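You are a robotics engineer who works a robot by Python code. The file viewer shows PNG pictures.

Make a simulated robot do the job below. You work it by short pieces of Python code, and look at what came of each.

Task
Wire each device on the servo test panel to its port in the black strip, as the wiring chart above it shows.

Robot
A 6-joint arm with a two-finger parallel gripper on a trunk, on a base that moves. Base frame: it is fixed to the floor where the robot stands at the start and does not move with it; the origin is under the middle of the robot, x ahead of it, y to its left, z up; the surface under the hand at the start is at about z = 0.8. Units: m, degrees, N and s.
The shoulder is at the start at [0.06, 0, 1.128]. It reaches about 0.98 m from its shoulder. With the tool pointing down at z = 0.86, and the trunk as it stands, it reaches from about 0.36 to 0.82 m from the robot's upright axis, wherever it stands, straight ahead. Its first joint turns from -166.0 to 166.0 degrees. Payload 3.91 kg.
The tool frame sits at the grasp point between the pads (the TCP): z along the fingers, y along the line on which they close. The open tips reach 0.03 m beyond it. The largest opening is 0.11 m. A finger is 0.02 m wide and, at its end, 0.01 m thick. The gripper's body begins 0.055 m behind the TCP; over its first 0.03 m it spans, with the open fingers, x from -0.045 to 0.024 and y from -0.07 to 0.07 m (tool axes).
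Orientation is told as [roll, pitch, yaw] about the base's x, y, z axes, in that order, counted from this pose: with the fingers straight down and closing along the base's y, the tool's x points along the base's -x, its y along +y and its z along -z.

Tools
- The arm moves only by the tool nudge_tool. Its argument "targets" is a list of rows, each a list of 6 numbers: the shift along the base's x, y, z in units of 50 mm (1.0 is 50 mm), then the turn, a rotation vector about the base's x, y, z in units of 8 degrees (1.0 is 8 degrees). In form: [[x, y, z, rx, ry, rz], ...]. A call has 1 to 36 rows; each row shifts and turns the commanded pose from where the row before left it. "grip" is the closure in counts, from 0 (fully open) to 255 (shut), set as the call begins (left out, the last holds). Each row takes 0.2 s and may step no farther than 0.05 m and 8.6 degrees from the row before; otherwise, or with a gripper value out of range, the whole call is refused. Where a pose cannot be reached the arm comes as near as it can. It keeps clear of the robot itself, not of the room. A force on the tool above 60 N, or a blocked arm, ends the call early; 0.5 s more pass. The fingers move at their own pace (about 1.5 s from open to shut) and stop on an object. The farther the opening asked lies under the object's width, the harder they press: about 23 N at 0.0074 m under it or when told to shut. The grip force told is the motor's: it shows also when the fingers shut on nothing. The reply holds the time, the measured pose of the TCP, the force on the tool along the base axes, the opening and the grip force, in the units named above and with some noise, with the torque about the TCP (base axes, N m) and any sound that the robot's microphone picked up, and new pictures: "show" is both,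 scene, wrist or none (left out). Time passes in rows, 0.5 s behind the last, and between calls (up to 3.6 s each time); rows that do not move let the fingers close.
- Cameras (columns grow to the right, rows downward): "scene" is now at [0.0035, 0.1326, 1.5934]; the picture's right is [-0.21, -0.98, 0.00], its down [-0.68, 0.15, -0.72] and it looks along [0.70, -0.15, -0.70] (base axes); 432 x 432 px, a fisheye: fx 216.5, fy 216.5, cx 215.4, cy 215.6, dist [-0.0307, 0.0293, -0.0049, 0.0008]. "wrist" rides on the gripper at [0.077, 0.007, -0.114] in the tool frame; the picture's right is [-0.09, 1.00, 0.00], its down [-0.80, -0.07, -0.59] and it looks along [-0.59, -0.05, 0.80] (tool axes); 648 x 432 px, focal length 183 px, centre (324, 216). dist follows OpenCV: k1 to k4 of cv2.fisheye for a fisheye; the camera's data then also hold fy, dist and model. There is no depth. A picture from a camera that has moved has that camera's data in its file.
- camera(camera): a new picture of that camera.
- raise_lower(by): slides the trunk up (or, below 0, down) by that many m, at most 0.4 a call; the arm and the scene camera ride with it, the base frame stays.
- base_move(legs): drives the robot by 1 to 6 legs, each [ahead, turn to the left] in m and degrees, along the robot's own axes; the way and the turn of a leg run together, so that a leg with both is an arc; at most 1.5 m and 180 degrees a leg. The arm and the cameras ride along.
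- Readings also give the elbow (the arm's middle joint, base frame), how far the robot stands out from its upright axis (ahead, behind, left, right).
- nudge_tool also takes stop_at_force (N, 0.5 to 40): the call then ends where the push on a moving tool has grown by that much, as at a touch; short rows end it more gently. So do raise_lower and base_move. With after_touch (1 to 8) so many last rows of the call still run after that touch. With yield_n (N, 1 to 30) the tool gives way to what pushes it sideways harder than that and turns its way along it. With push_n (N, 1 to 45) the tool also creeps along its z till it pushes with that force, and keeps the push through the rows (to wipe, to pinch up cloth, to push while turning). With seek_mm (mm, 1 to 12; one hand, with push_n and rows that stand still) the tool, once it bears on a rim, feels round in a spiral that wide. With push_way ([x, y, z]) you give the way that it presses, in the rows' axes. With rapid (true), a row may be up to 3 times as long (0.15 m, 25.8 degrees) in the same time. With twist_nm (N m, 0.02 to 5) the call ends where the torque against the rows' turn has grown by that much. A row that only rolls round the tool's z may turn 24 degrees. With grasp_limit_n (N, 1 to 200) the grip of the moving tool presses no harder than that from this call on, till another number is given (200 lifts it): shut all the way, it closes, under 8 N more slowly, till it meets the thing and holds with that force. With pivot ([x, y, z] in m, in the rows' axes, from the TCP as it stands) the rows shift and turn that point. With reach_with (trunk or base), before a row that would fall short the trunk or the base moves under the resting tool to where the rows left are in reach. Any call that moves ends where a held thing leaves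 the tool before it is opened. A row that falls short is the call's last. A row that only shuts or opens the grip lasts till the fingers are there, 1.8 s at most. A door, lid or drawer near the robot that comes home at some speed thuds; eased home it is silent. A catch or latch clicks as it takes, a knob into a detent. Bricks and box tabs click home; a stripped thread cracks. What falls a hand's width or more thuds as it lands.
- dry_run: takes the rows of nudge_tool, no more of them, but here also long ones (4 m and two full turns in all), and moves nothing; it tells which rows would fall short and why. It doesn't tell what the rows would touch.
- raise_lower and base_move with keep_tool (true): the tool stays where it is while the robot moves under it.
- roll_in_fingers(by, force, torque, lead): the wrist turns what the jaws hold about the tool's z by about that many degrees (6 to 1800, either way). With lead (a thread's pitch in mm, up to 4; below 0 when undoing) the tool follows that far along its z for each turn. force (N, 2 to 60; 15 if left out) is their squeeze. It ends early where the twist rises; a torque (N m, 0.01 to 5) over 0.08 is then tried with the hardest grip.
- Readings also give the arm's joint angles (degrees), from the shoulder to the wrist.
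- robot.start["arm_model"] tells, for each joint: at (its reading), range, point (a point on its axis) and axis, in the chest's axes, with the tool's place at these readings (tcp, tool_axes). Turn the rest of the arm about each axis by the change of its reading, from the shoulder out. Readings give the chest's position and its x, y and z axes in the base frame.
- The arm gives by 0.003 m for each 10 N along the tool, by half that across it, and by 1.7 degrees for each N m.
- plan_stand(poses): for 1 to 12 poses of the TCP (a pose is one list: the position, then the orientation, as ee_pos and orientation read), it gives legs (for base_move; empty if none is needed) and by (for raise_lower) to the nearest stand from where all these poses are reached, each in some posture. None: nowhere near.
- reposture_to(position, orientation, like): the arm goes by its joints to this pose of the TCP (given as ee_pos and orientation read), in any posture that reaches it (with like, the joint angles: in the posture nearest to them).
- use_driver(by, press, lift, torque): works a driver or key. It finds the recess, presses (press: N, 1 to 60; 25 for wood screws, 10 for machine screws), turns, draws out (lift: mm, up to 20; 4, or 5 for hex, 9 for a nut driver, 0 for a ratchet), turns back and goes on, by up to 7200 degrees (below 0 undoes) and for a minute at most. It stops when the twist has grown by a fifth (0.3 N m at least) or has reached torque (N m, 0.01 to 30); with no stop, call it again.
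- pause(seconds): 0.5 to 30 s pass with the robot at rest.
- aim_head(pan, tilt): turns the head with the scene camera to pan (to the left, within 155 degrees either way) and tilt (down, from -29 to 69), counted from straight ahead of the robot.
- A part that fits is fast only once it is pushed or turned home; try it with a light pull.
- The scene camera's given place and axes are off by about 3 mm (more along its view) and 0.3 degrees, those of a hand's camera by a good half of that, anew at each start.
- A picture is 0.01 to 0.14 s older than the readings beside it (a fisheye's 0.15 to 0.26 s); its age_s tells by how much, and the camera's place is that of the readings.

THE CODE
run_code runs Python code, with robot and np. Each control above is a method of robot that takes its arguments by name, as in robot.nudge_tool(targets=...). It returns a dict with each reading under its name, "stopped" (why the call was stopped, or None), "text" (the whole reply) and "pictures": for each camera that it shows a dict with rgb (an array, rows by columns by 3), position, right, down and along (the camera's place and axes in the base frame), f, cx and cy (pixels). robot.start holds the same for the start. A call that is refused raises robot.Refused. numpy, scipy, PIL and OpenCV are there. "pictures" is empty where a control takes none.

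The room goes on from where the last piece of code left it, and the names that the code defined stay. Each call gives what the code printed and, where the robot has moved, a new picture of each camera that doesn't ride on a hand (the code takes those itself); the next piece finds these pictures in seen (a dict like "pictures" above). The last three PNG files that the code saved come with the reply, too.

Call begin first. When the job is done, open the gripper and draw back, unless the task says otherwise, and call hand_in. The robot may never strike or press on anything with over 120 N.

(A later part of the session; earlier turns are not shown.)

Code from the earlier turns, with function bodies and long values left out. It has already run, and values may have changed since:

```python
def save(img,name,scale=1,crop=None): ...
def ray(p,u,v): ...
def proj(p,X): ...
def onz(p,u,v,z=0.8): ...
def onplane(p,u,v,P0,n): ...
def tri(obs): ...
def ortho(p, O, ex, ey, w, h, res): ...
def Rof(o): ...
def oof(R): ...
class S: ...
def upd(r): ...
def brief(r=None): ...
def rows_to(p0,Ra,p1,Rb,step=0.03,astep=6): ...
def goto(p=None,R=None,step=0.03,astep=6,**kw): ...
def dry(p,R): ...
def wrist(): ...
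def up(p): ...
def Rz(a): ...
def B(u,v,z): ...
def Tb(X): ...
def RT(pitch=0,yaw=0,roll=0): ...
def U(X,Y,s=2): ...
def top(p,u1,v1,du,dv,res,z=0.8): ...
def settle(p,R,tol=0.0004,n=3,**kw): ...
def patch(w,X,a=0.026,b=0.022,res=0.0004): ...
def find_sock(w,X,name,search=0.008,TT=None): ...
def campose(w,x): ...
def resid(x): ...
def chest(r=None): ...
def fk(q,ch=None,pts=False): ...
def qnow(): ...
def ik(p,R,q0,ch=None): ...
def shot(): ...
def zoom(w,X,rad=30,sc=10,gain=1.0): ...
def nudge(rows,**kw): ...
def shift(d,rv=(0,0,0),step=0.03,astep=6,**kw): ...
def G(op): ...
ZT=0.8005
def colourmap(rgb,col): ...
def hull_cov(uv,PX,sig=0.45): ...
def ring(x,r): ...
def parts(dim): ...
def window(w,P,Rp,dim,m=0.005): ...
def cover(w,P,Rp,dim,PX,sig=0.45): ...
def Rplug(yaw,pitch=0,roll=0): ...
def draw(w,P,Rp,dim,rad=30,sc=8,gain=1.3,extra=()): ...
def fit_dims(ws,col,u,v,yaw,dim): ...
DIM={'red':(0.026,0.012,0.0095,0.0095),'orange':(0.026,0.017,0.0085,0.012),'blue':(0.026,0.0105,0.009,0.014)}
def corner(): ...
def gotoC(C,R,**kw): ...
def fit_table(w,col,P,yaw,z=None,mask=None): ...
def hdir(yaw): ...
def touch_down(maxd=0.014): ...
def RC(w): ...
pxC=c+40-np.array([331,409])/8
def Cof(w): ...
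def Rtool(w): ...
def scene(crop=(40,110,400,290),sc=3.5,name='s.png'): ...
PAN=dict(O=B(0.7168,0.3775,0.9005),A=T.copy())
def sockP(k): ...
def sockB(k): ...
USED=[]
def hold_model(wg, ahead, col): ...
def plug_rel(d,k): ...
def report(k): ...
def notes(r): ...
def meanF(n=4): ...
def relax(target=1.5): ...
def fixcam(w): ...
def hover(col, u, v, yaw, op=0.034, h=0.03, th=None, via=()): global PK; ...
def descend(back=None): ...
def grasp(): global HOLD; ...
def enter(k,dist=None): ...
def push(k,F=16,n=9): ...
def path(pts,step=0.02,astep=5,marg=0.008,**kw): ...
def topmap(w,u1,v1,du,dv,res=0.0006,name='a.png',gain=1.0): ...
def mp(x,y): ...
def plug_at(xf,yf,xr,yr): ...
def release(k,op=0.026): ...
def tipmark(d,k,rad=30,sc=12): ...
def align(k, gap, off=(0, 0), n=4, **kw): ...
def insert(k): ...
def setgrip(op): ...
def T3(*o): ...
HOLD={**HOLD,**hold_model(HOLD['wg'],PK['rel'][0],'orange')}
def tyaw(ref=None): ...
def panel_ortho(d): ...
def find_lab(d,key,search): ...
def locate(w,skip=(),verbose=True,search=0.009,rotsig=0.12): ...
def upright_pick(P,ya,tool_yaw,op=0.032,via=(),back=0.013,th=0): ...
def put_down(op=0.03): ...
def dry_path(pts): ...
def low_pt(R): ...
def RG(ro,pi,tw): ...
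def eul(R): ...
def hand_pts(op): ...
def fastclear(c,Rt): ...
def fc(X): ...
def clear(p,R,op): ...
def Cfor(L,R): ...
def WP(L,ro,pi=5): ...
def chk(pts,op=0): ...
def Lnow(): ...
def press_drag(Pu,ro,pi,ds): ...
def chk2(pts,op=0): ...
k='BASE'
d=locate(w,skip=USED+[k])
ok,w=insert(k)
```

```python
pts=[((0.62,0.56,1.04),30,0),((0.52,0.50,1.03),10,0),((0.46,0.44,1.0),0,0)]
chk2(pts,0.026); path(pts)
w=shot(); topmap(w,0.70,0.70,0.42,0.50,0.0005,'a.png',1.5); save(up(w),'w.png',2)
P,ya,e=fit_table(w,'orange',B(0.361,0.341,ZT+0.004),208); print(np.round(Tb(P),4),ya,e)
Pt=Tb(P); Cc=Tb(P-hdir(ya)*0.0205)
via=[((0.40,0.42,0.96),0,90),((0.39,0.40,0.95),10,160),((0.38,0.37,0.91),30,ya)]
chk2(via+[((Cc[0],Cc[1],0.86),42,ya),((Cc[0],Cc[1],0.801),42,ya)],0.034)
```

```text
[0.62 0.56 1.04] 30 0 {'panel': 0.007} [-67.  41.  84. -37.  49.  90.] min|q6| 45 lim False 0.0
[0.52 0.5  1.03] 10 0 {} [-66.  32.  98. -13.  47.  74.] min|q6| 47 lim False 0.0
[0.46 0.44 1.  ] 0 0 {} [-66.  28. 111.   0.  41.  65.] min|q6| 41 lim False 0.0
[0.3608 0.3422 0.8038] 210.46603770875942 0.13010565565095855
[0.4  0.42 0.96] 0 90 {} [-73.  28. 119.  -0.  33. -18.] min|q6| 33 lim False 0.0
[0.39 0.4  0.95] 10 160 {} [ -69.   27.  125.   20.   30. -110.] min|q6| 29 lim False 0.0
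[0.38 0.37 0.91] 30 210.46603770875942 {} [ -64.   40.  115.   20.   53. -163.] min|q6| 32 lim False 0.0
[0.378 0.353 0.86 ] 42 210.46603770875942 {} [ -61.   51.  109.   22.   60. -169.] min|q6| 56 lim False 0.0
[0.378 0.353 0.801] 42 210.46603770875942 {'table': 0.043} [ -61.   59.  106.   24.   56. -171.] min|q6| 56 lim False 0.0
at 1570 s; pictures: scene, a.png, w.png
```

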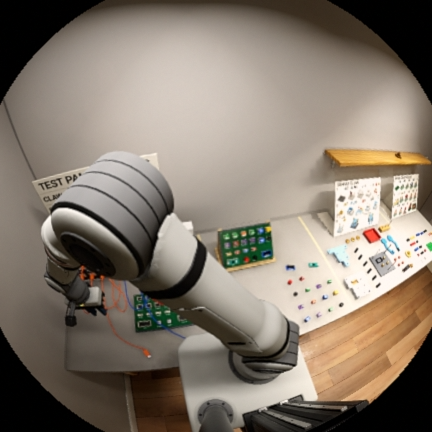

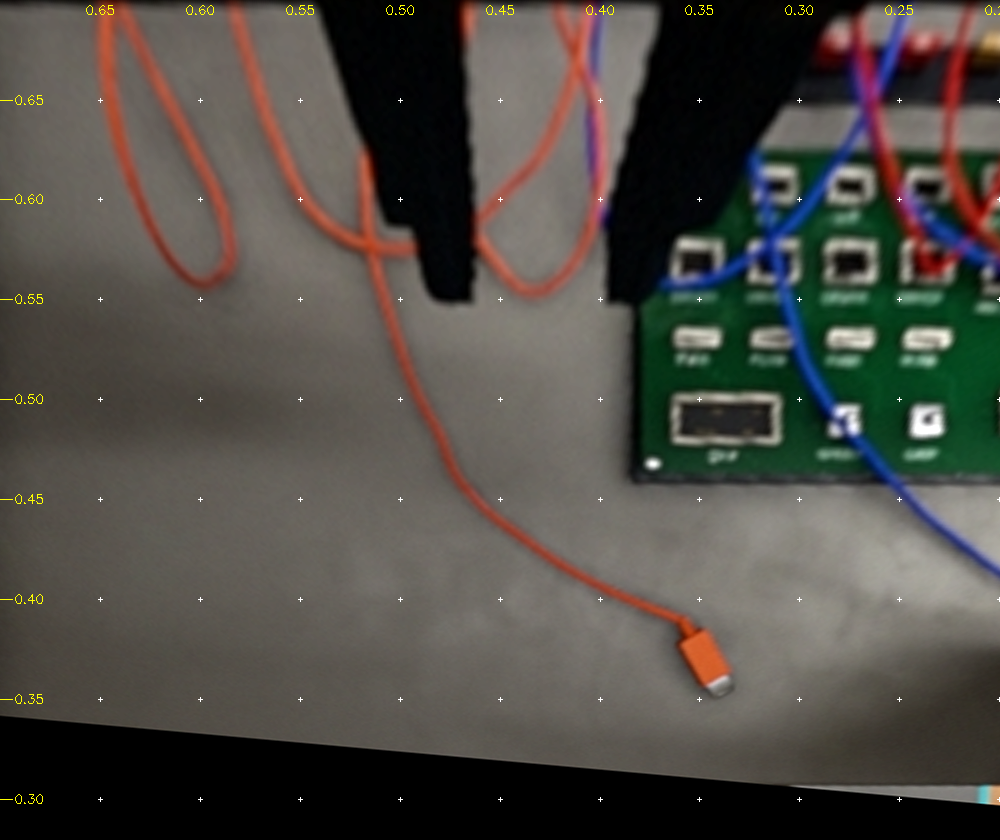

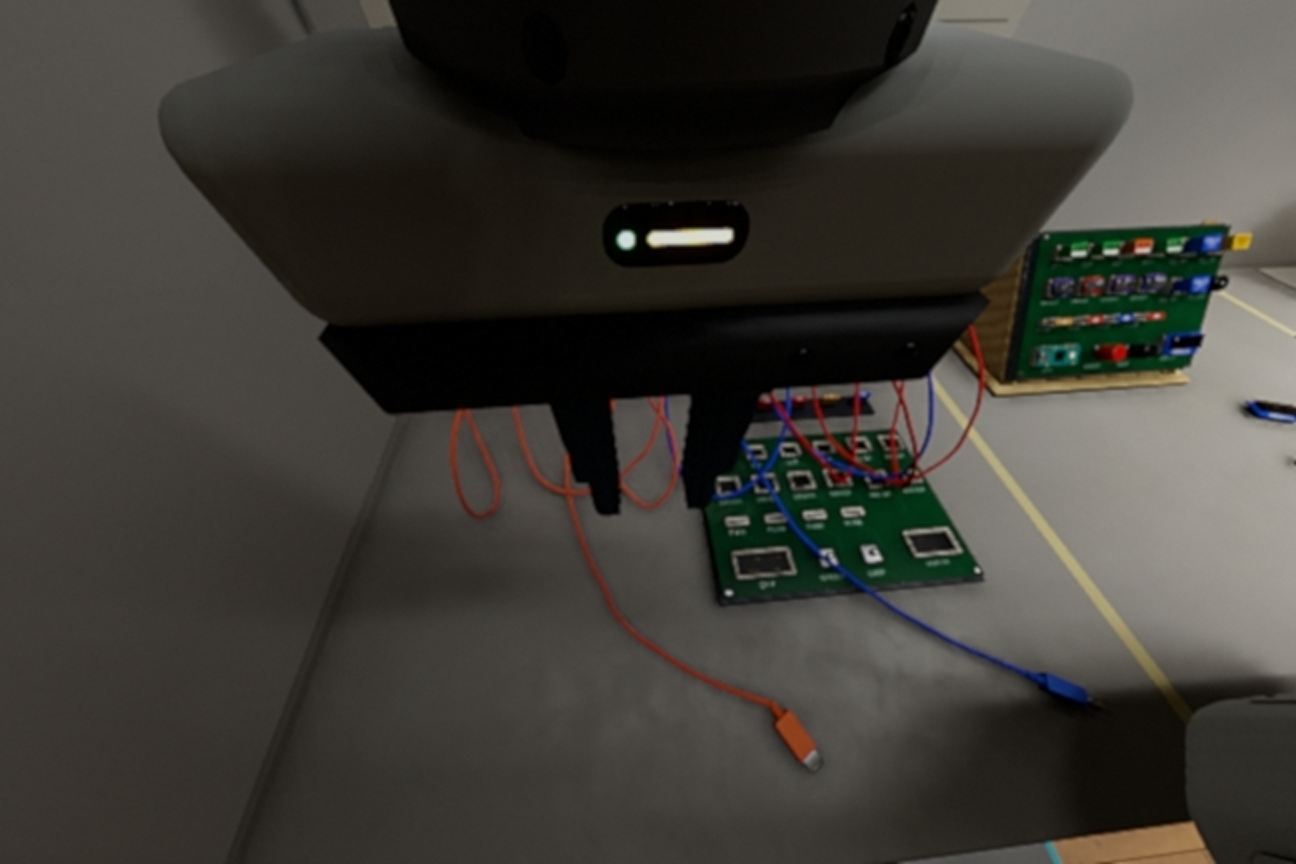

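```python
ty=ya-180
path([((0.38,0.37,0.92),0,ty),((0.365,0.345,0.87),0,ty)],grip=G(0.036))
w=shot(); P,ya,e=fit_table(w,'orange',P,ya); print(np.round(Tb(P),4),ya,e); ty=ya-180
im=upright_pick(P,ya,ty,op=0.036); save(im,'a.png')
path([((0.342,0.41,0.82),0,15),((0.336,0.45,0.815),0,3)],step=0.008,astep=4)
put_down(0.036); w=shot()
P,ya,e=fit_table(w,'orange',B(0.333,0.45,ZT+0.004),190); print(np.round(Tb(P),4),ya,e)
save(draw(w,P,Rplug(ya),DIM['orange'],rad=40,sc=8,gain=1.6),'b.png'); save(up(w),'w.png',2)
Pt=Tb(P); Cc=Tb(P-hdir(ya)*0.0205)
via=[((0.38,0.46,0.92),0,20),((0.38,0.46,0.92),0,90),((0.38,0.46,0.92),10,160),((0.37,0.46,0.90),30,ya)]
chk2(via+[((Cc[0],Cc[1],0.86),42,ya),((Cc[0],Cc[1],0.801),42,ya)],0.034)
```

```text
[0.3601 0.3412 0.8038] 210.96898963327837 0.18913867201416204
touch [0.3627 0.3422 0.7993]
t 1580.7 pos [0.4438, 0.2465, 0.8311] ori [0.1, 0.1, 16.9] F [-0.7, -0.9, 0.1] T [-0.03, -0.03, -0.02] open 0.0149 gf 22.8 stop None
touch [0.3371 0.4497 0.8008]
[0.3232 0.4497 0.8038] 167.23924872819592 0.2651694345349617
[0.38 0.46 0.92] 0 20 {} [-75.  36. 114.   0.  31.  54.] min|q6| 21 lim False 0.0
[0.38 0.46 0.92] 0 90 {} [-77.  36. 113.   0.  31. -14.] min|q6| 31 lim False 0.0
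[0.38 0.46 0.92] 10 160 {} [ -73.   35.  115.   20.   31. -105.] min|q6| 28 lim False 0.0
[0.37 0.46 0.9 ] 30 167.23924872819592 {} [ -65.   42.  112.   45.   43. -142.] min|q6| 32 lim False 0.0
[0.343 0.445 0.86 ] 42 167.23924872819592 {} [ -62.   49.  113.   58.   49. -158.] min|q6| 45 lim False 0.0
[0.343 0.445 0.801] 42 167.23924872819592 {'table': 0.043} [ -62.   57.  110.   62.   47. -163.] min|q6| 47 lim False 0.0
at 1593 s; pictures: scene, a.png, b.png, w.png
```

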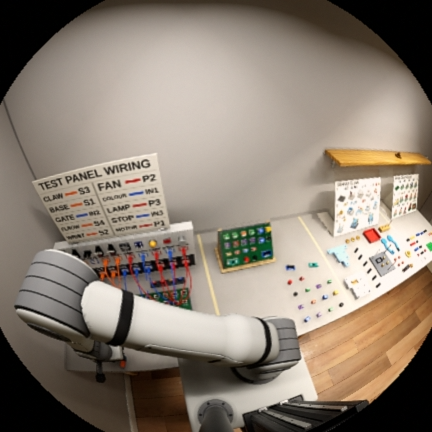

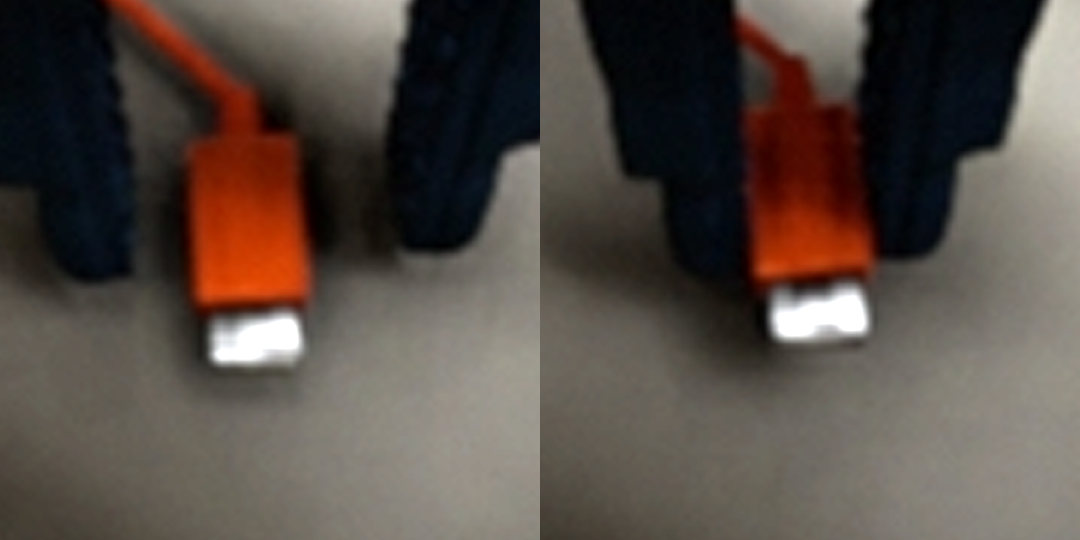

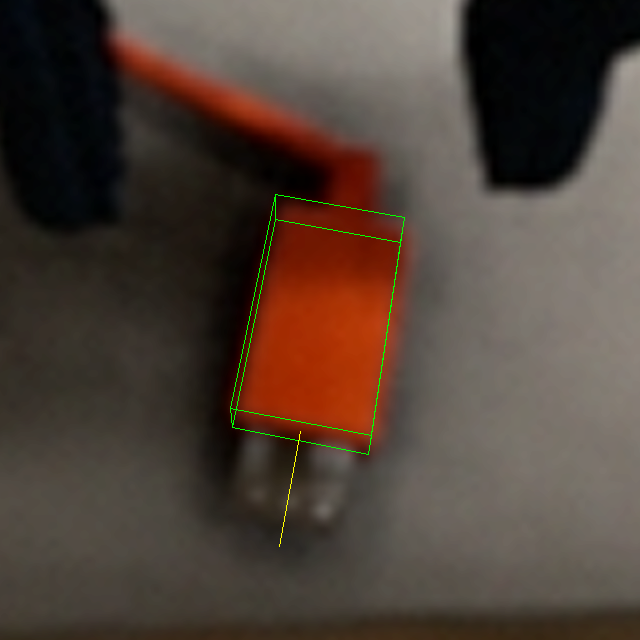

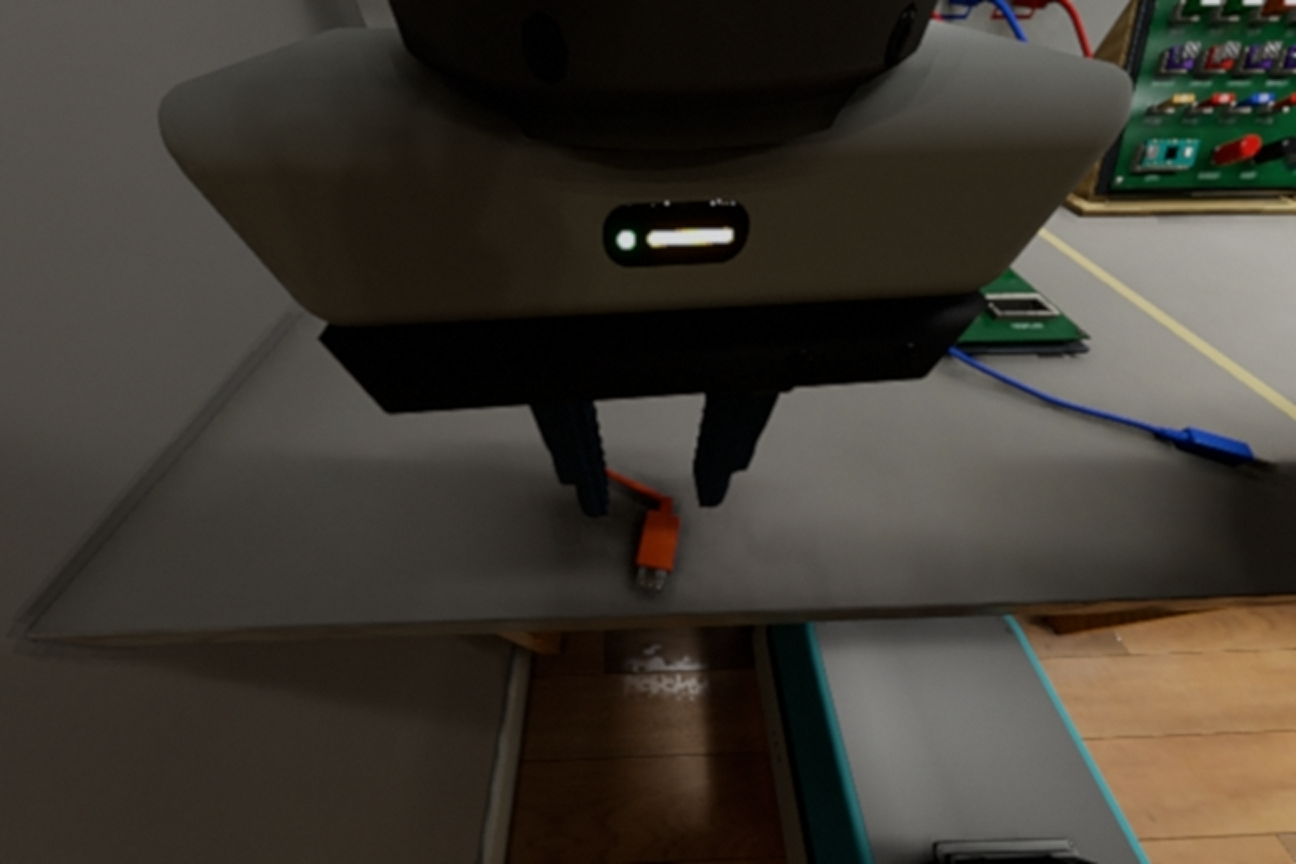

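```python
setgrip(0.034)
w=hover('orange',Pt[0],Pt[1],ya,op=0.034,via=via); save(PK['im'],'c.png'); save(up(w),'w.png',2)
```

```text
plug [0.3227 0.4489 0.8038] 167.5 res 0.321 q [-62.2, 53.1, 0.0, 112.0, 60.1, 47.8, -160.2]
at 1604 s; pictures: scene, c.png, w.png
```

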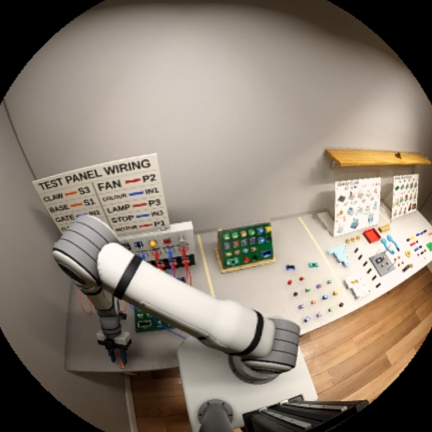

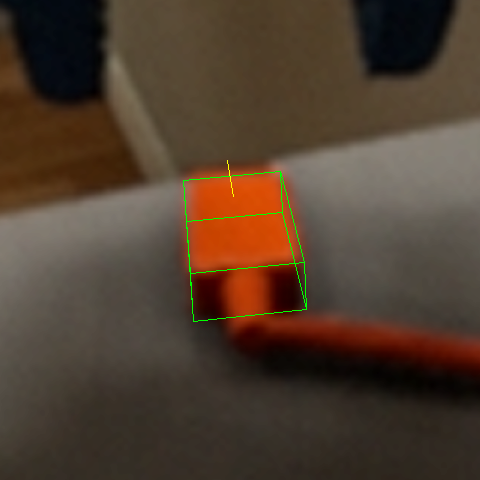

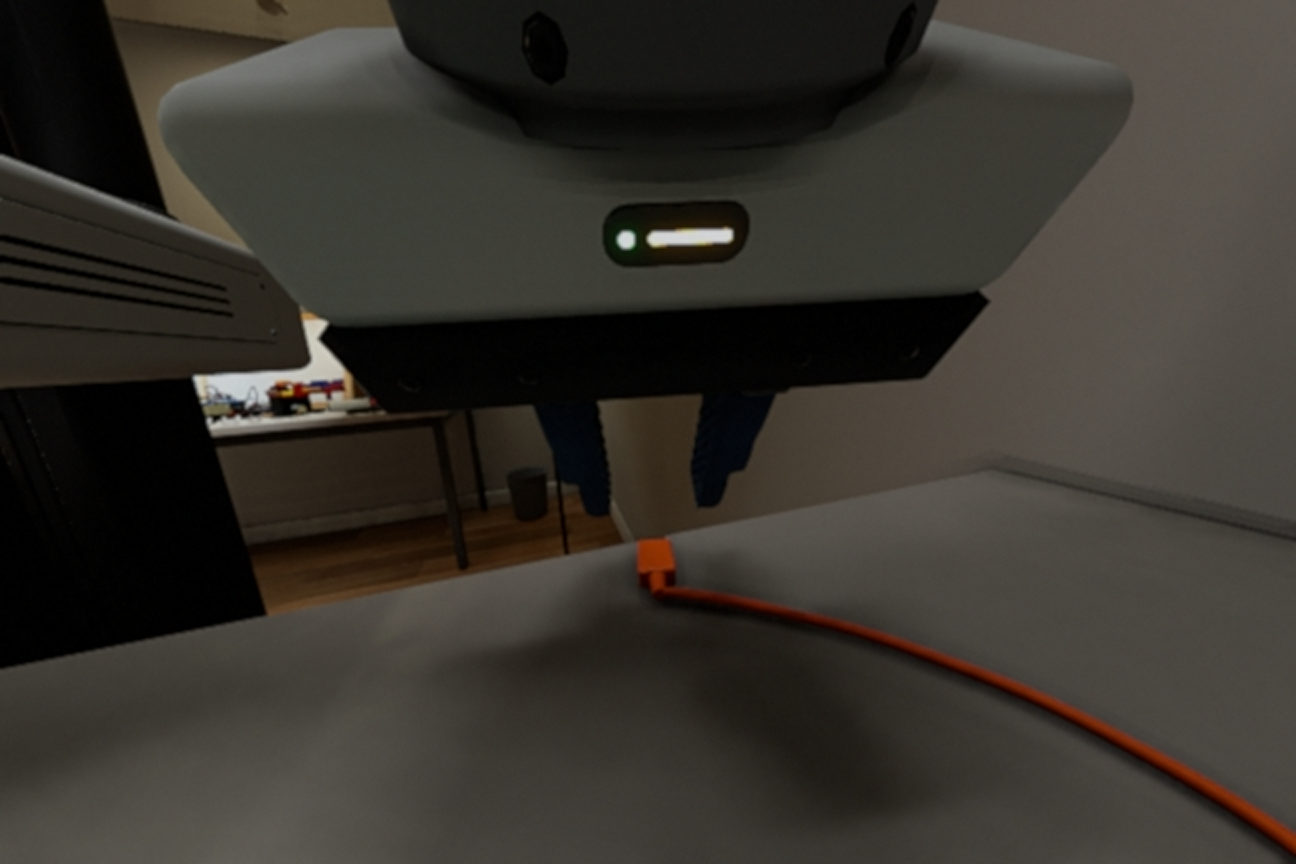

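```python
w=descend(0.0205); save(PK['im2'],'b.png')
im=grasp(); save(im,'a.png')
```

```text
touch z 0.8009 rel mm [22.  -0.5  3.3] yaw -1.7 res 0.324
t 1611.9 pos [0.4517, 0.3415, 0.849] ori [0.2, -41.9, 153.5] F [-0.3, 0.7, -0.4] T [0.0, -0.02, 0.02] open 0.0147 gf 22.9 stop None
at 1612 s; pictures: scene, b.png, a.png
```

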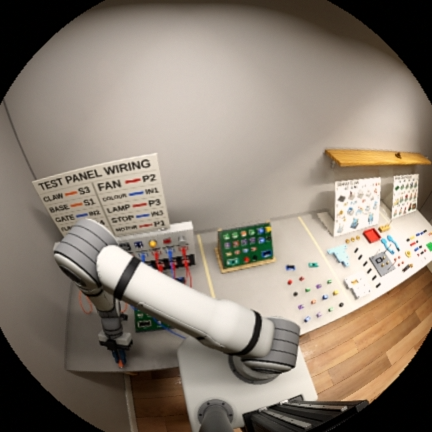

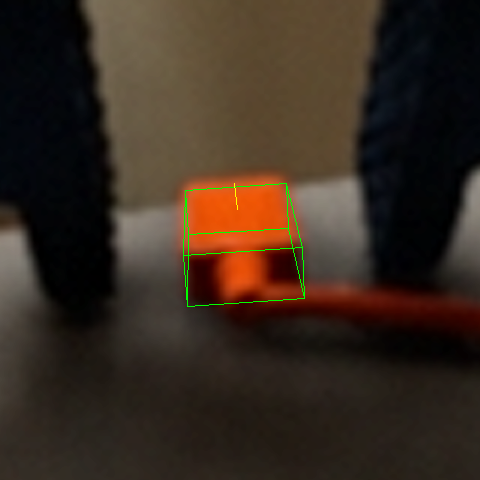

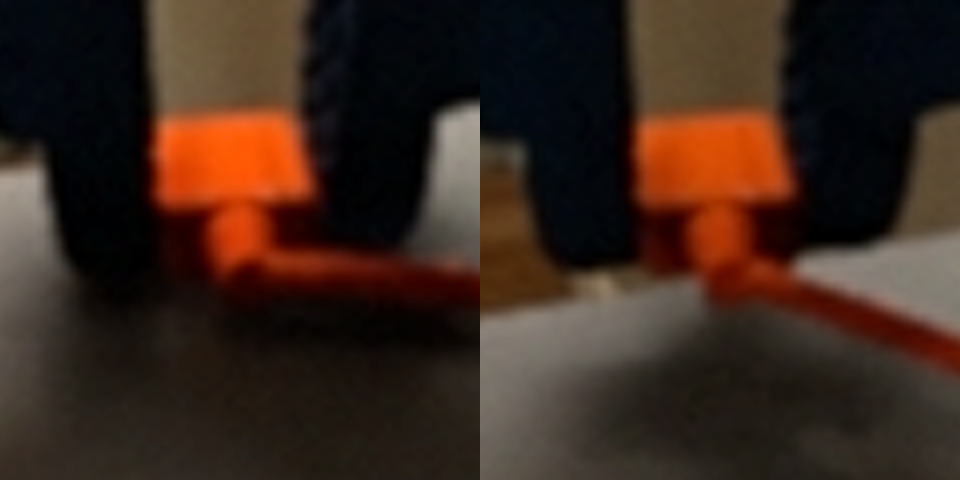

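```python
k='CLAW'; kv=Tb(sockB(k)); print(kv)
pts=[((0.38,0.47,0.90),38,165),((0.44,0.52,0.95),28,140),((0.50,0.57,0.98),20,90),((0.55,0.61,0.99),20,40),((0.60,0.622,0.97),35,10),((0.65,kv[1],kv[2]-0.002),42,0)]
chk2(pts,0.015)
path(pts,step=0.01,astep=4,stop_at_force=6); brief()
w=shot(); save(up(w),'w.png',2); save(np.hstack([zoom(HOLD['wl'],pxC+[0,3],30,8,1.6),zoom(w,pxC+[0,3],30,8,1.6)]),'a.png')
```

```text
[0.7259 0.6226 0.9427]
[0.38 0.47 0.9 ] 38 165 {} [ -61.   45.  109.   51.   50. -147.] min|q6| 48 lim False 0.0
[0.44 0.52 0.95] 28 140 {} [ -62.   39.  106.   46.   40. -116.] min|q6| 40 lim False 0.0
[0.5  0.57 0.98] 20 90 {} [-65.  38.  99.  19.  27. -41.] min|q6| 27 lim False 0.0
[0.55 0.61 0.99] 20 40 {'wall': 0.036} [-68.  43.  85. -16.  35.  39.] min|q6| 26 lim False 0.0
[0.6   0.622 0.97 ] 35 10 {'wall': 0.024} [-71.  51.  79. -48.  42.  95.] min|q6| 34 lim False 0.0
[0.65  0.623 0.941] 42 0 {'wall': 0.021} [-70.  59.  71. -56.  49. 107.] min|q6| 44 lim False 0.0
t 1630.2 pos [0.7714, 0.4507, 0.9699] ori [-0.4, -42.1, -14.0] F [-0.2, -0.1, 0.1] T [0.05, 0.0, 0.05] open 0.0147 gf 23.2 stop None
at 1631 s; pictures: scene, w.png, a.png
```

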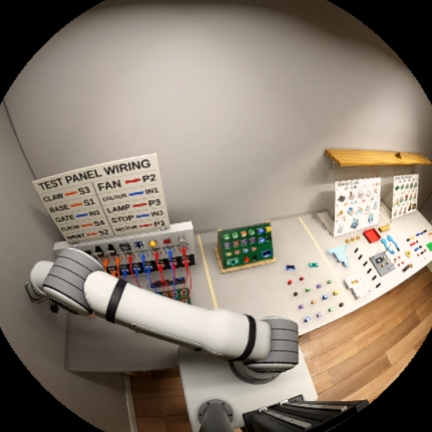

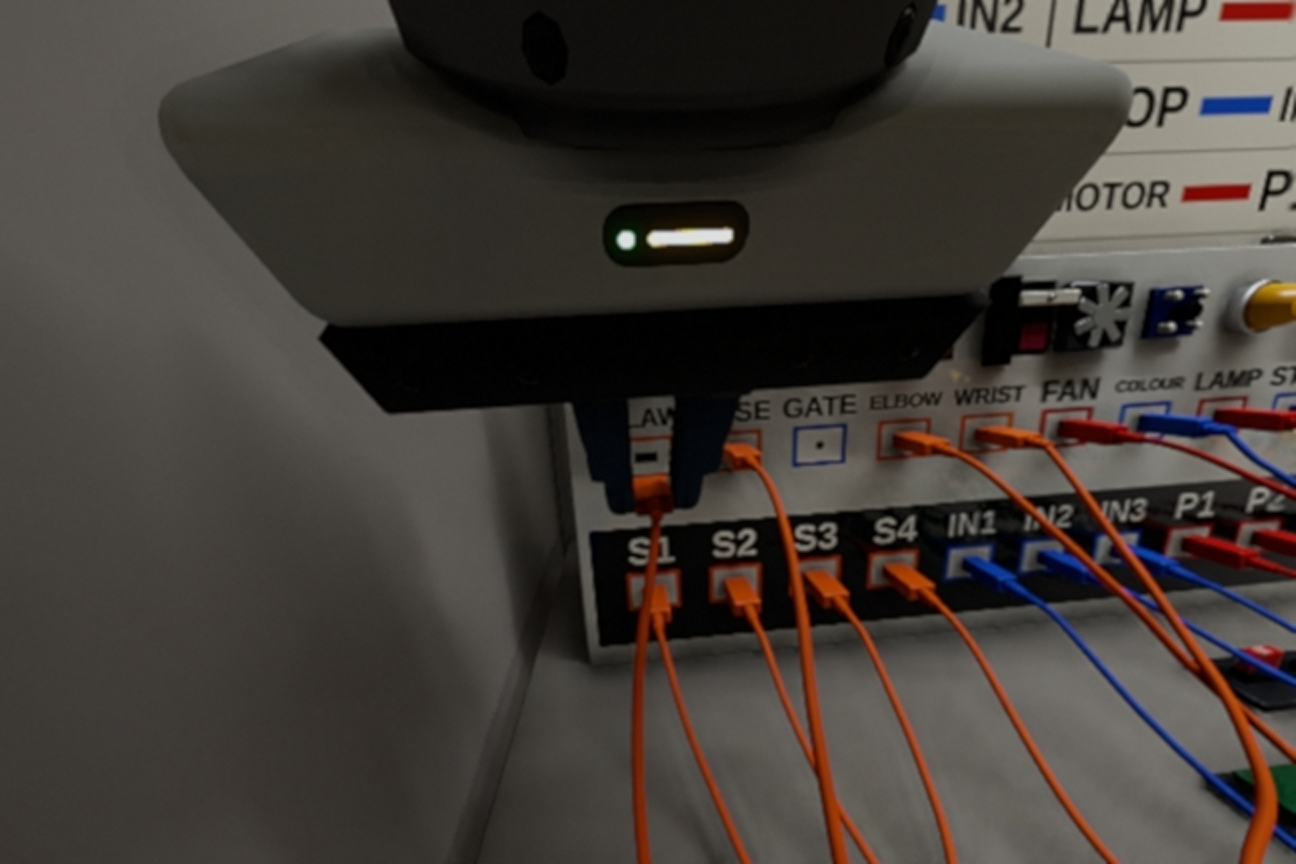

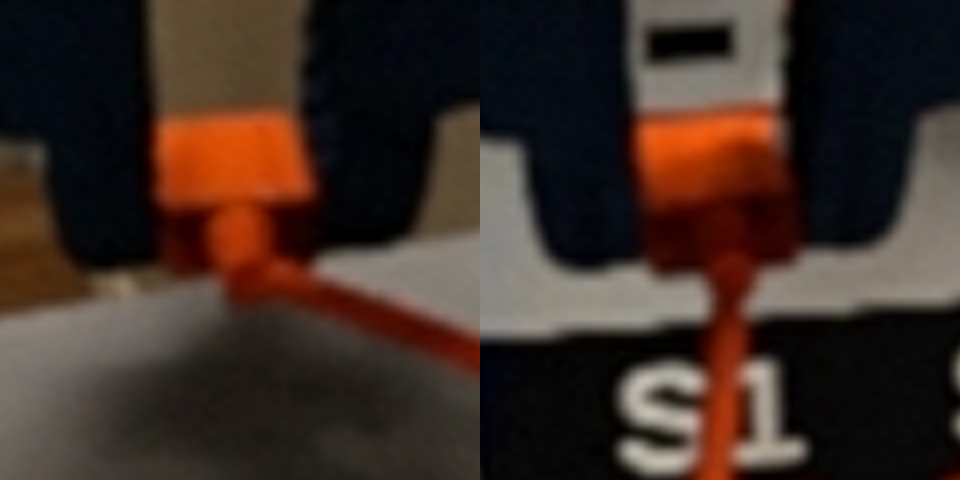

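```python
d=align(k,0.005,(0.0002,-0.0004))
w=shot(); d=locate(w,skip=USED+[k]); print(plug_rel(d,k)[:2], np.round((Cof(d)-sockB(k))@PAN['A']*1000,1)); save(zoom(w,pxC,50,8,1.6),'a.png'); save(tipmark(d,k),'b.png')
```

```text
locate n 11 err 0.11 0.45 shift mm [-1.7  0.6  0. ] rot [-0.13 -0.04 -0.03]
 tip [-41.67   0.97   0.73] ang [-0.15 -0.37  0.06]
 tip [-11.79   0.39  -1.44] est [-11.79   0.39  -1.44] ang [-0.11 -0.36  0.08]
 tip [-9.36  0.08 -0.59] est [-9.18  0.14 -0.49] ang [-0.15 -0.38  0.06]
 tip [-7.03  0.63 -0.02] est [-7.01  0.34 -0.27] ang [-0.19 -0.39  0.04]
 tip [-4.78  1.27 -0.35] est [-4.94  0.47 -0.39] ang [-0.19 -0.41  0.05]
locate n 10 err 0.12 0.5 shift mm [-2.  -0.7 -1. ] rot [-0.12  0.09  0.09]
(array([-0.005 ,  0.0004,  0.0005]), array([-0.1509, -0.3681,  0.0653])) [-39.1   0.4  -2.8]
at 1637 s; pictures: scene, a.png, b.png
```

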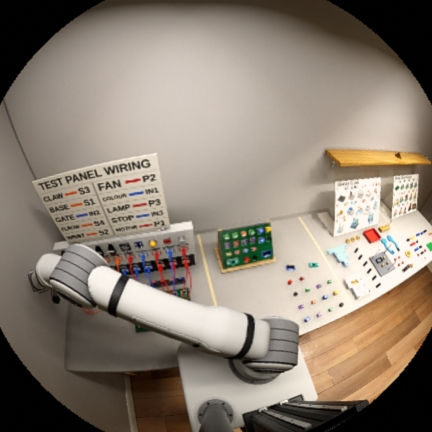

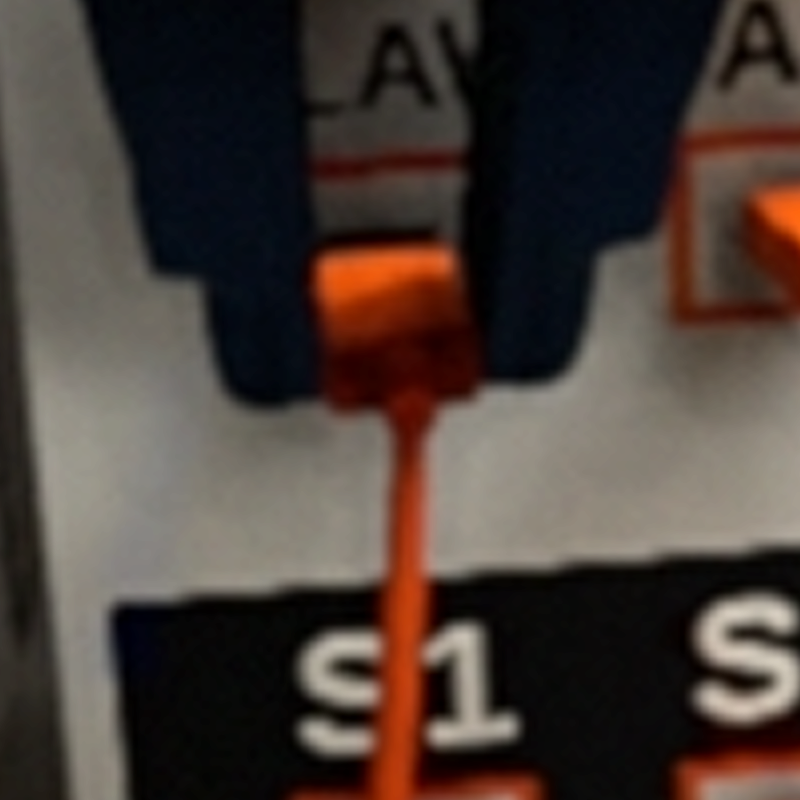

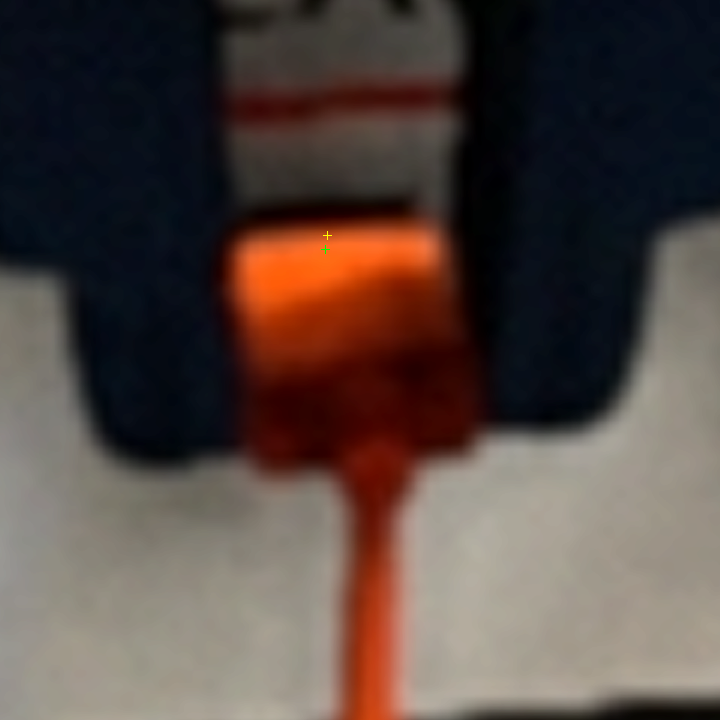

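```python
shift(PAN['A']@np.array([0.0015,0,-0.0005]))
ok,w=insert(k); print(ok); save(up(w),'w.png',2); save(zoom(w,sockB(k),50,8,1.6),'a.png'); brief()
```

```text
["stopped in row 15: the force on the tool changed by as much as was asked; the commanded pose now lies on the row's line, as far along as the tool got"] F [-1.1  0.1  0.6]
 tip [ 3.3  -0.36 -0.64] ang [-0.17 -0.41  0.05] F [-0.6  0.   0.2] open 0.0147
False
t 1641.5 pos [0.8141, 0.4383, 0.9683] ori [-0.3, -42.2, -14.0] F [0.1, 0.3, 1.0] T [0.01, -0.04, -0.02] open 0.0147 gf 22.9 stop None
at 1642 s; pictures: scene, w.png, a.png
```

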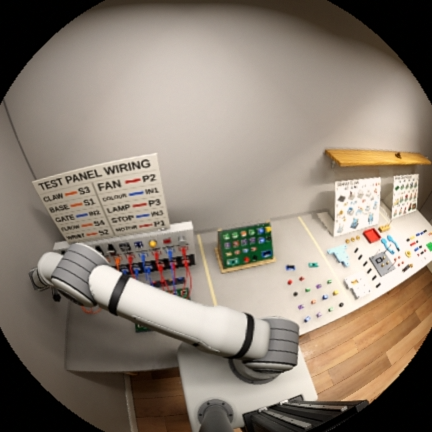

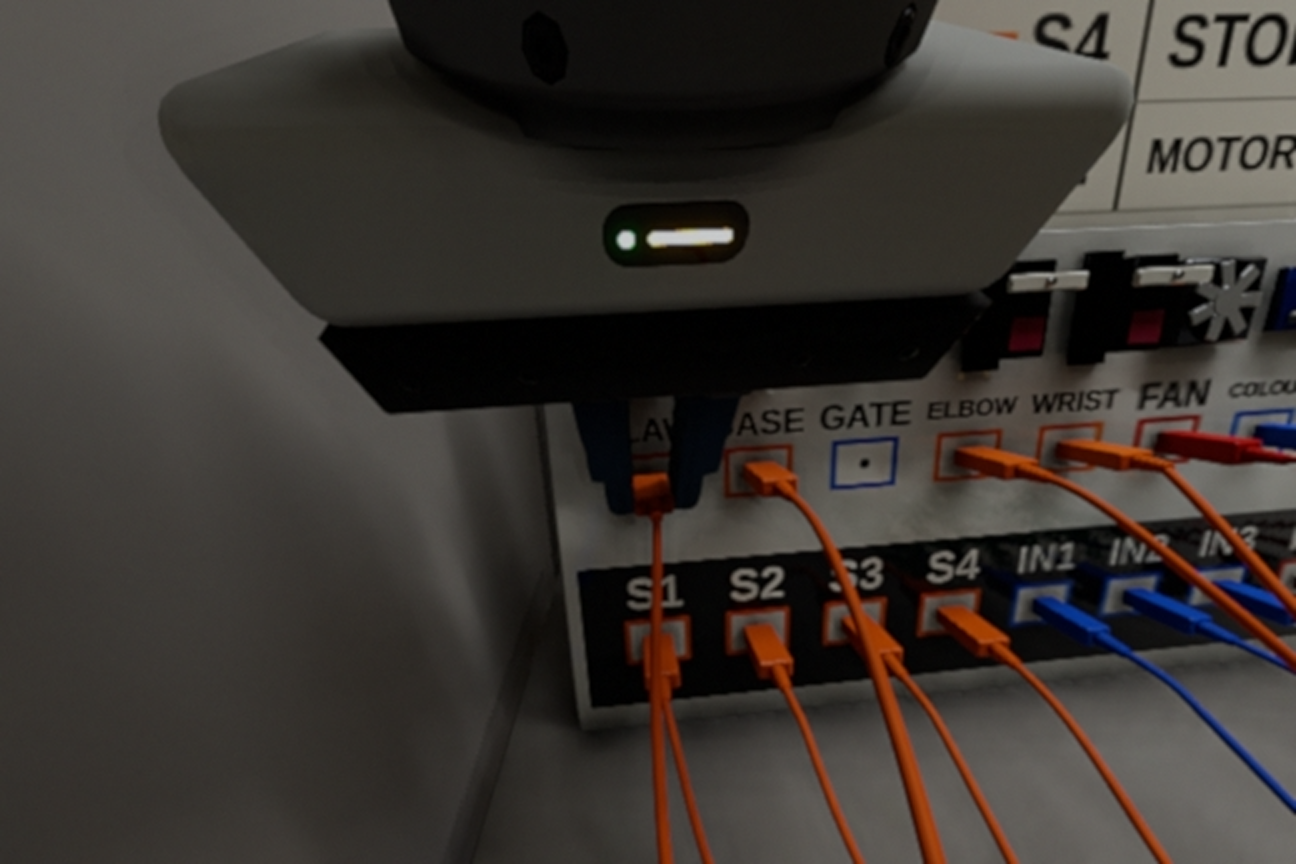

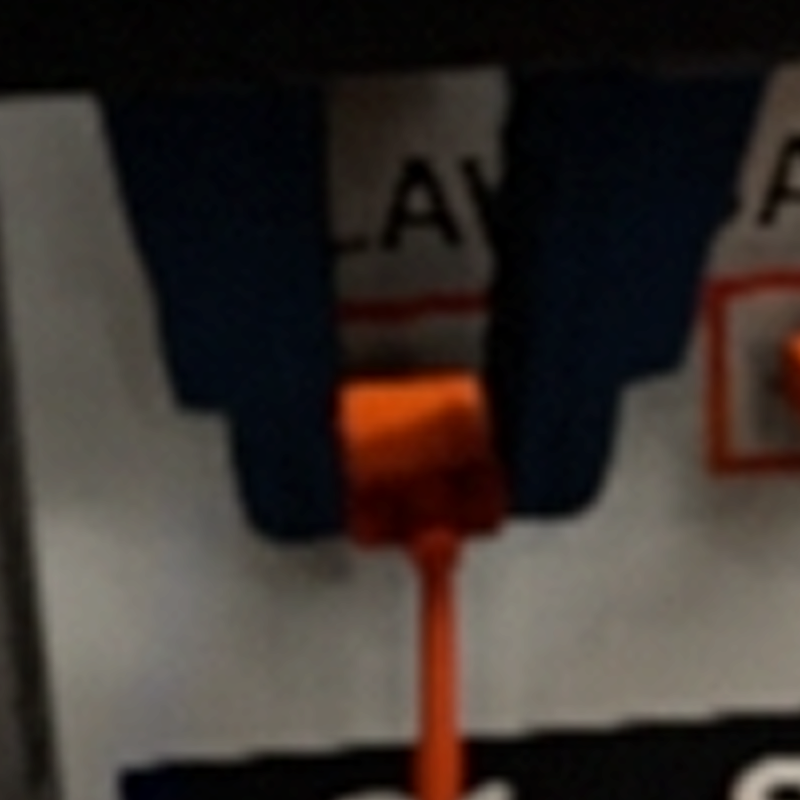

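```python
d,t,sn=push(k)
d,t2,sn2=push(k,17,5)
print(sn,sn2,'C to panel',np.round((Cof(d)-sockB(k))@PAN['A']*1000,1))
if sn or sn2:
    w=release(k); save(up(w),'w.png',2); save(zoom(w,sockB(k),50,8,1.6),'a.png')
else: save(zoom(d,pxC,50,8,1.6),'a.png')
```

```text
['heard: snap'] F [-15.   -0.5   1.5]
 tip [ 8.45 -0.1  -0.46] ang [-0.19  0.3   0.1 ] F [-15.4  -1.4   1.4] open 0.0147
[] F [-14.8  -1.    2.1]
 tip [ 8.49 -0.06 -0.46] ang [-0.18  0.32  0.09] F [-16.2  -1.2   0.9] open 0.0147
True False C to panel [-25.6  -0.1  -3.4]
 tip [ 8.39 -0.1  -0.39] ang [-0.01 -0.47 -0.04] F [ 2.8 -0.3  0.9] open 0.0147
[] F [ 1.2 -0.5  0.2]
at 1658 s; pictures: scene, w.png, a.png
```

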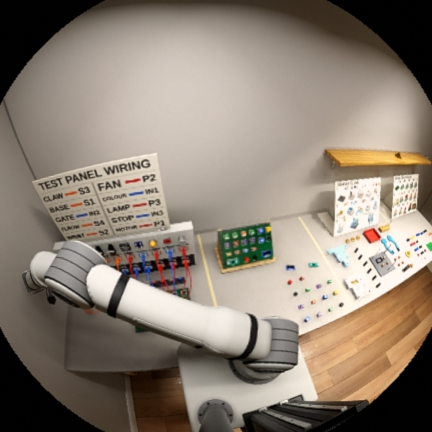

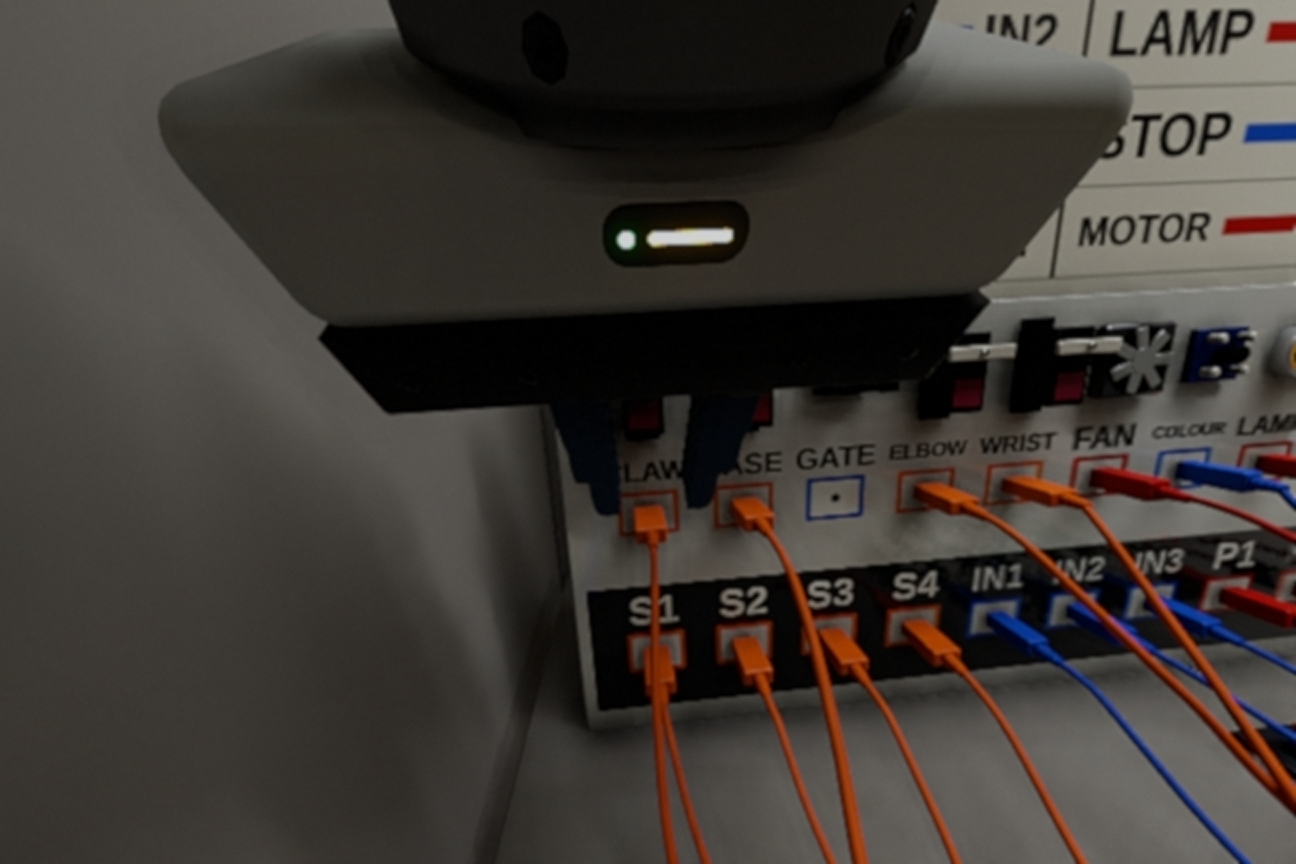

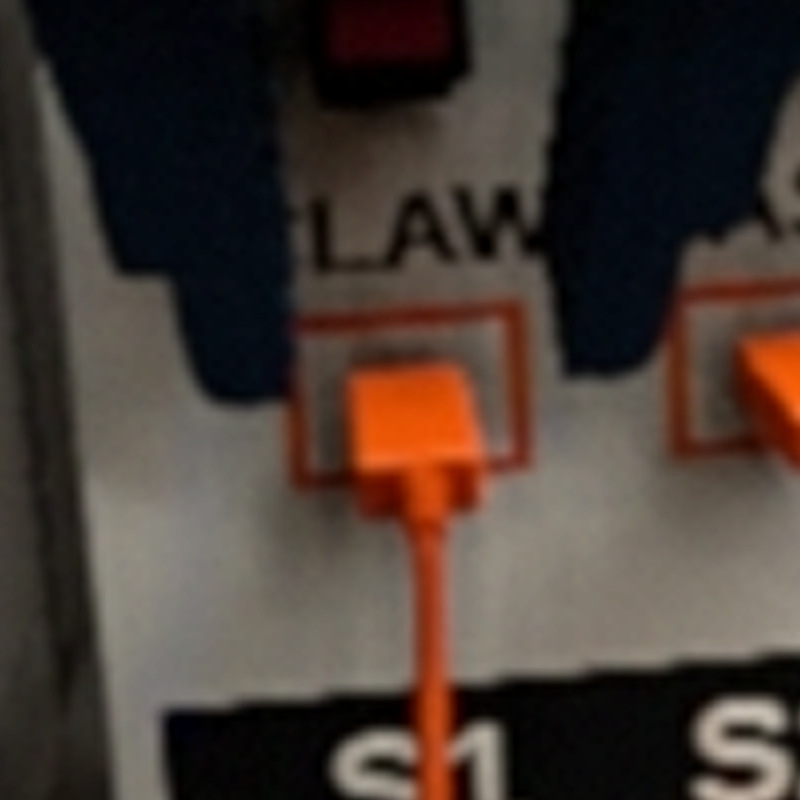

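```python
pts=[((0.61,0.60,1.04),32,0),((0.58,0.50,1.10),20,0),((0.62,0.30,1.14),10,0)]
chk2(pts,0.026); path(pts)
r=upd(robot.base_move(legs=[[-0.2,0]])); print(r['text'])
w=shot(); save(up(w),'w.png',2); topmap(w,0.70,0.50,0.42,0.50,0.0005,'a.png',1.3)
```

```text
[0.61 0.6  1.04] 32 0 {'panel': 0.016, 'wall': 0.026} [-70.  46.  76. -38.  53.  91.] min|q6| 50 lim False 0.0
[0.58 0.5  1.1 ] 20 0 {} [-65.  29.  92. -23.  52.  77.] min|q6| 51 lim False 0.0
[0.62 0.3  1.14] 10 0 {} [-44.  11. 111.  -9.  51.  48.] min|q6| 50 lim False 0.0
clock: 1664.8
ee_pos: [0.4876, 0.1942, 1.17]
orientation: [-0.1, -10.1, -13.7]
contact_force: [0.0, -1.0, 0.1]
wrist_torque: [0.02, 0.02, -0.01]
opening: 0.0261
finger_force: 0.0
joint angles: [-43.7, 11.5, 0.0, 110.2, -8.7, 51.1, 47.6]
elbow: [0.1565, 0.0419, 1.5338]
trunk travel left (down, up): [-0.576, 0.034]
robot x, y, heading: [-0.0062, -0.0005, -15.1]
stands out: [0.458, 0.26, 0.371, 0.263]
chest position: [-0.0021, 0.0002, 1.1509]
chest axes: [[0.9663, -0.2576, -0.0011], [0.2576, 0.9663, 0.0], [0.001, -0.0002, 1.0]]
head pan, tilt: [-12.3, 44.3]
at 1665 s; pictures: scene, w.png, a.png
```

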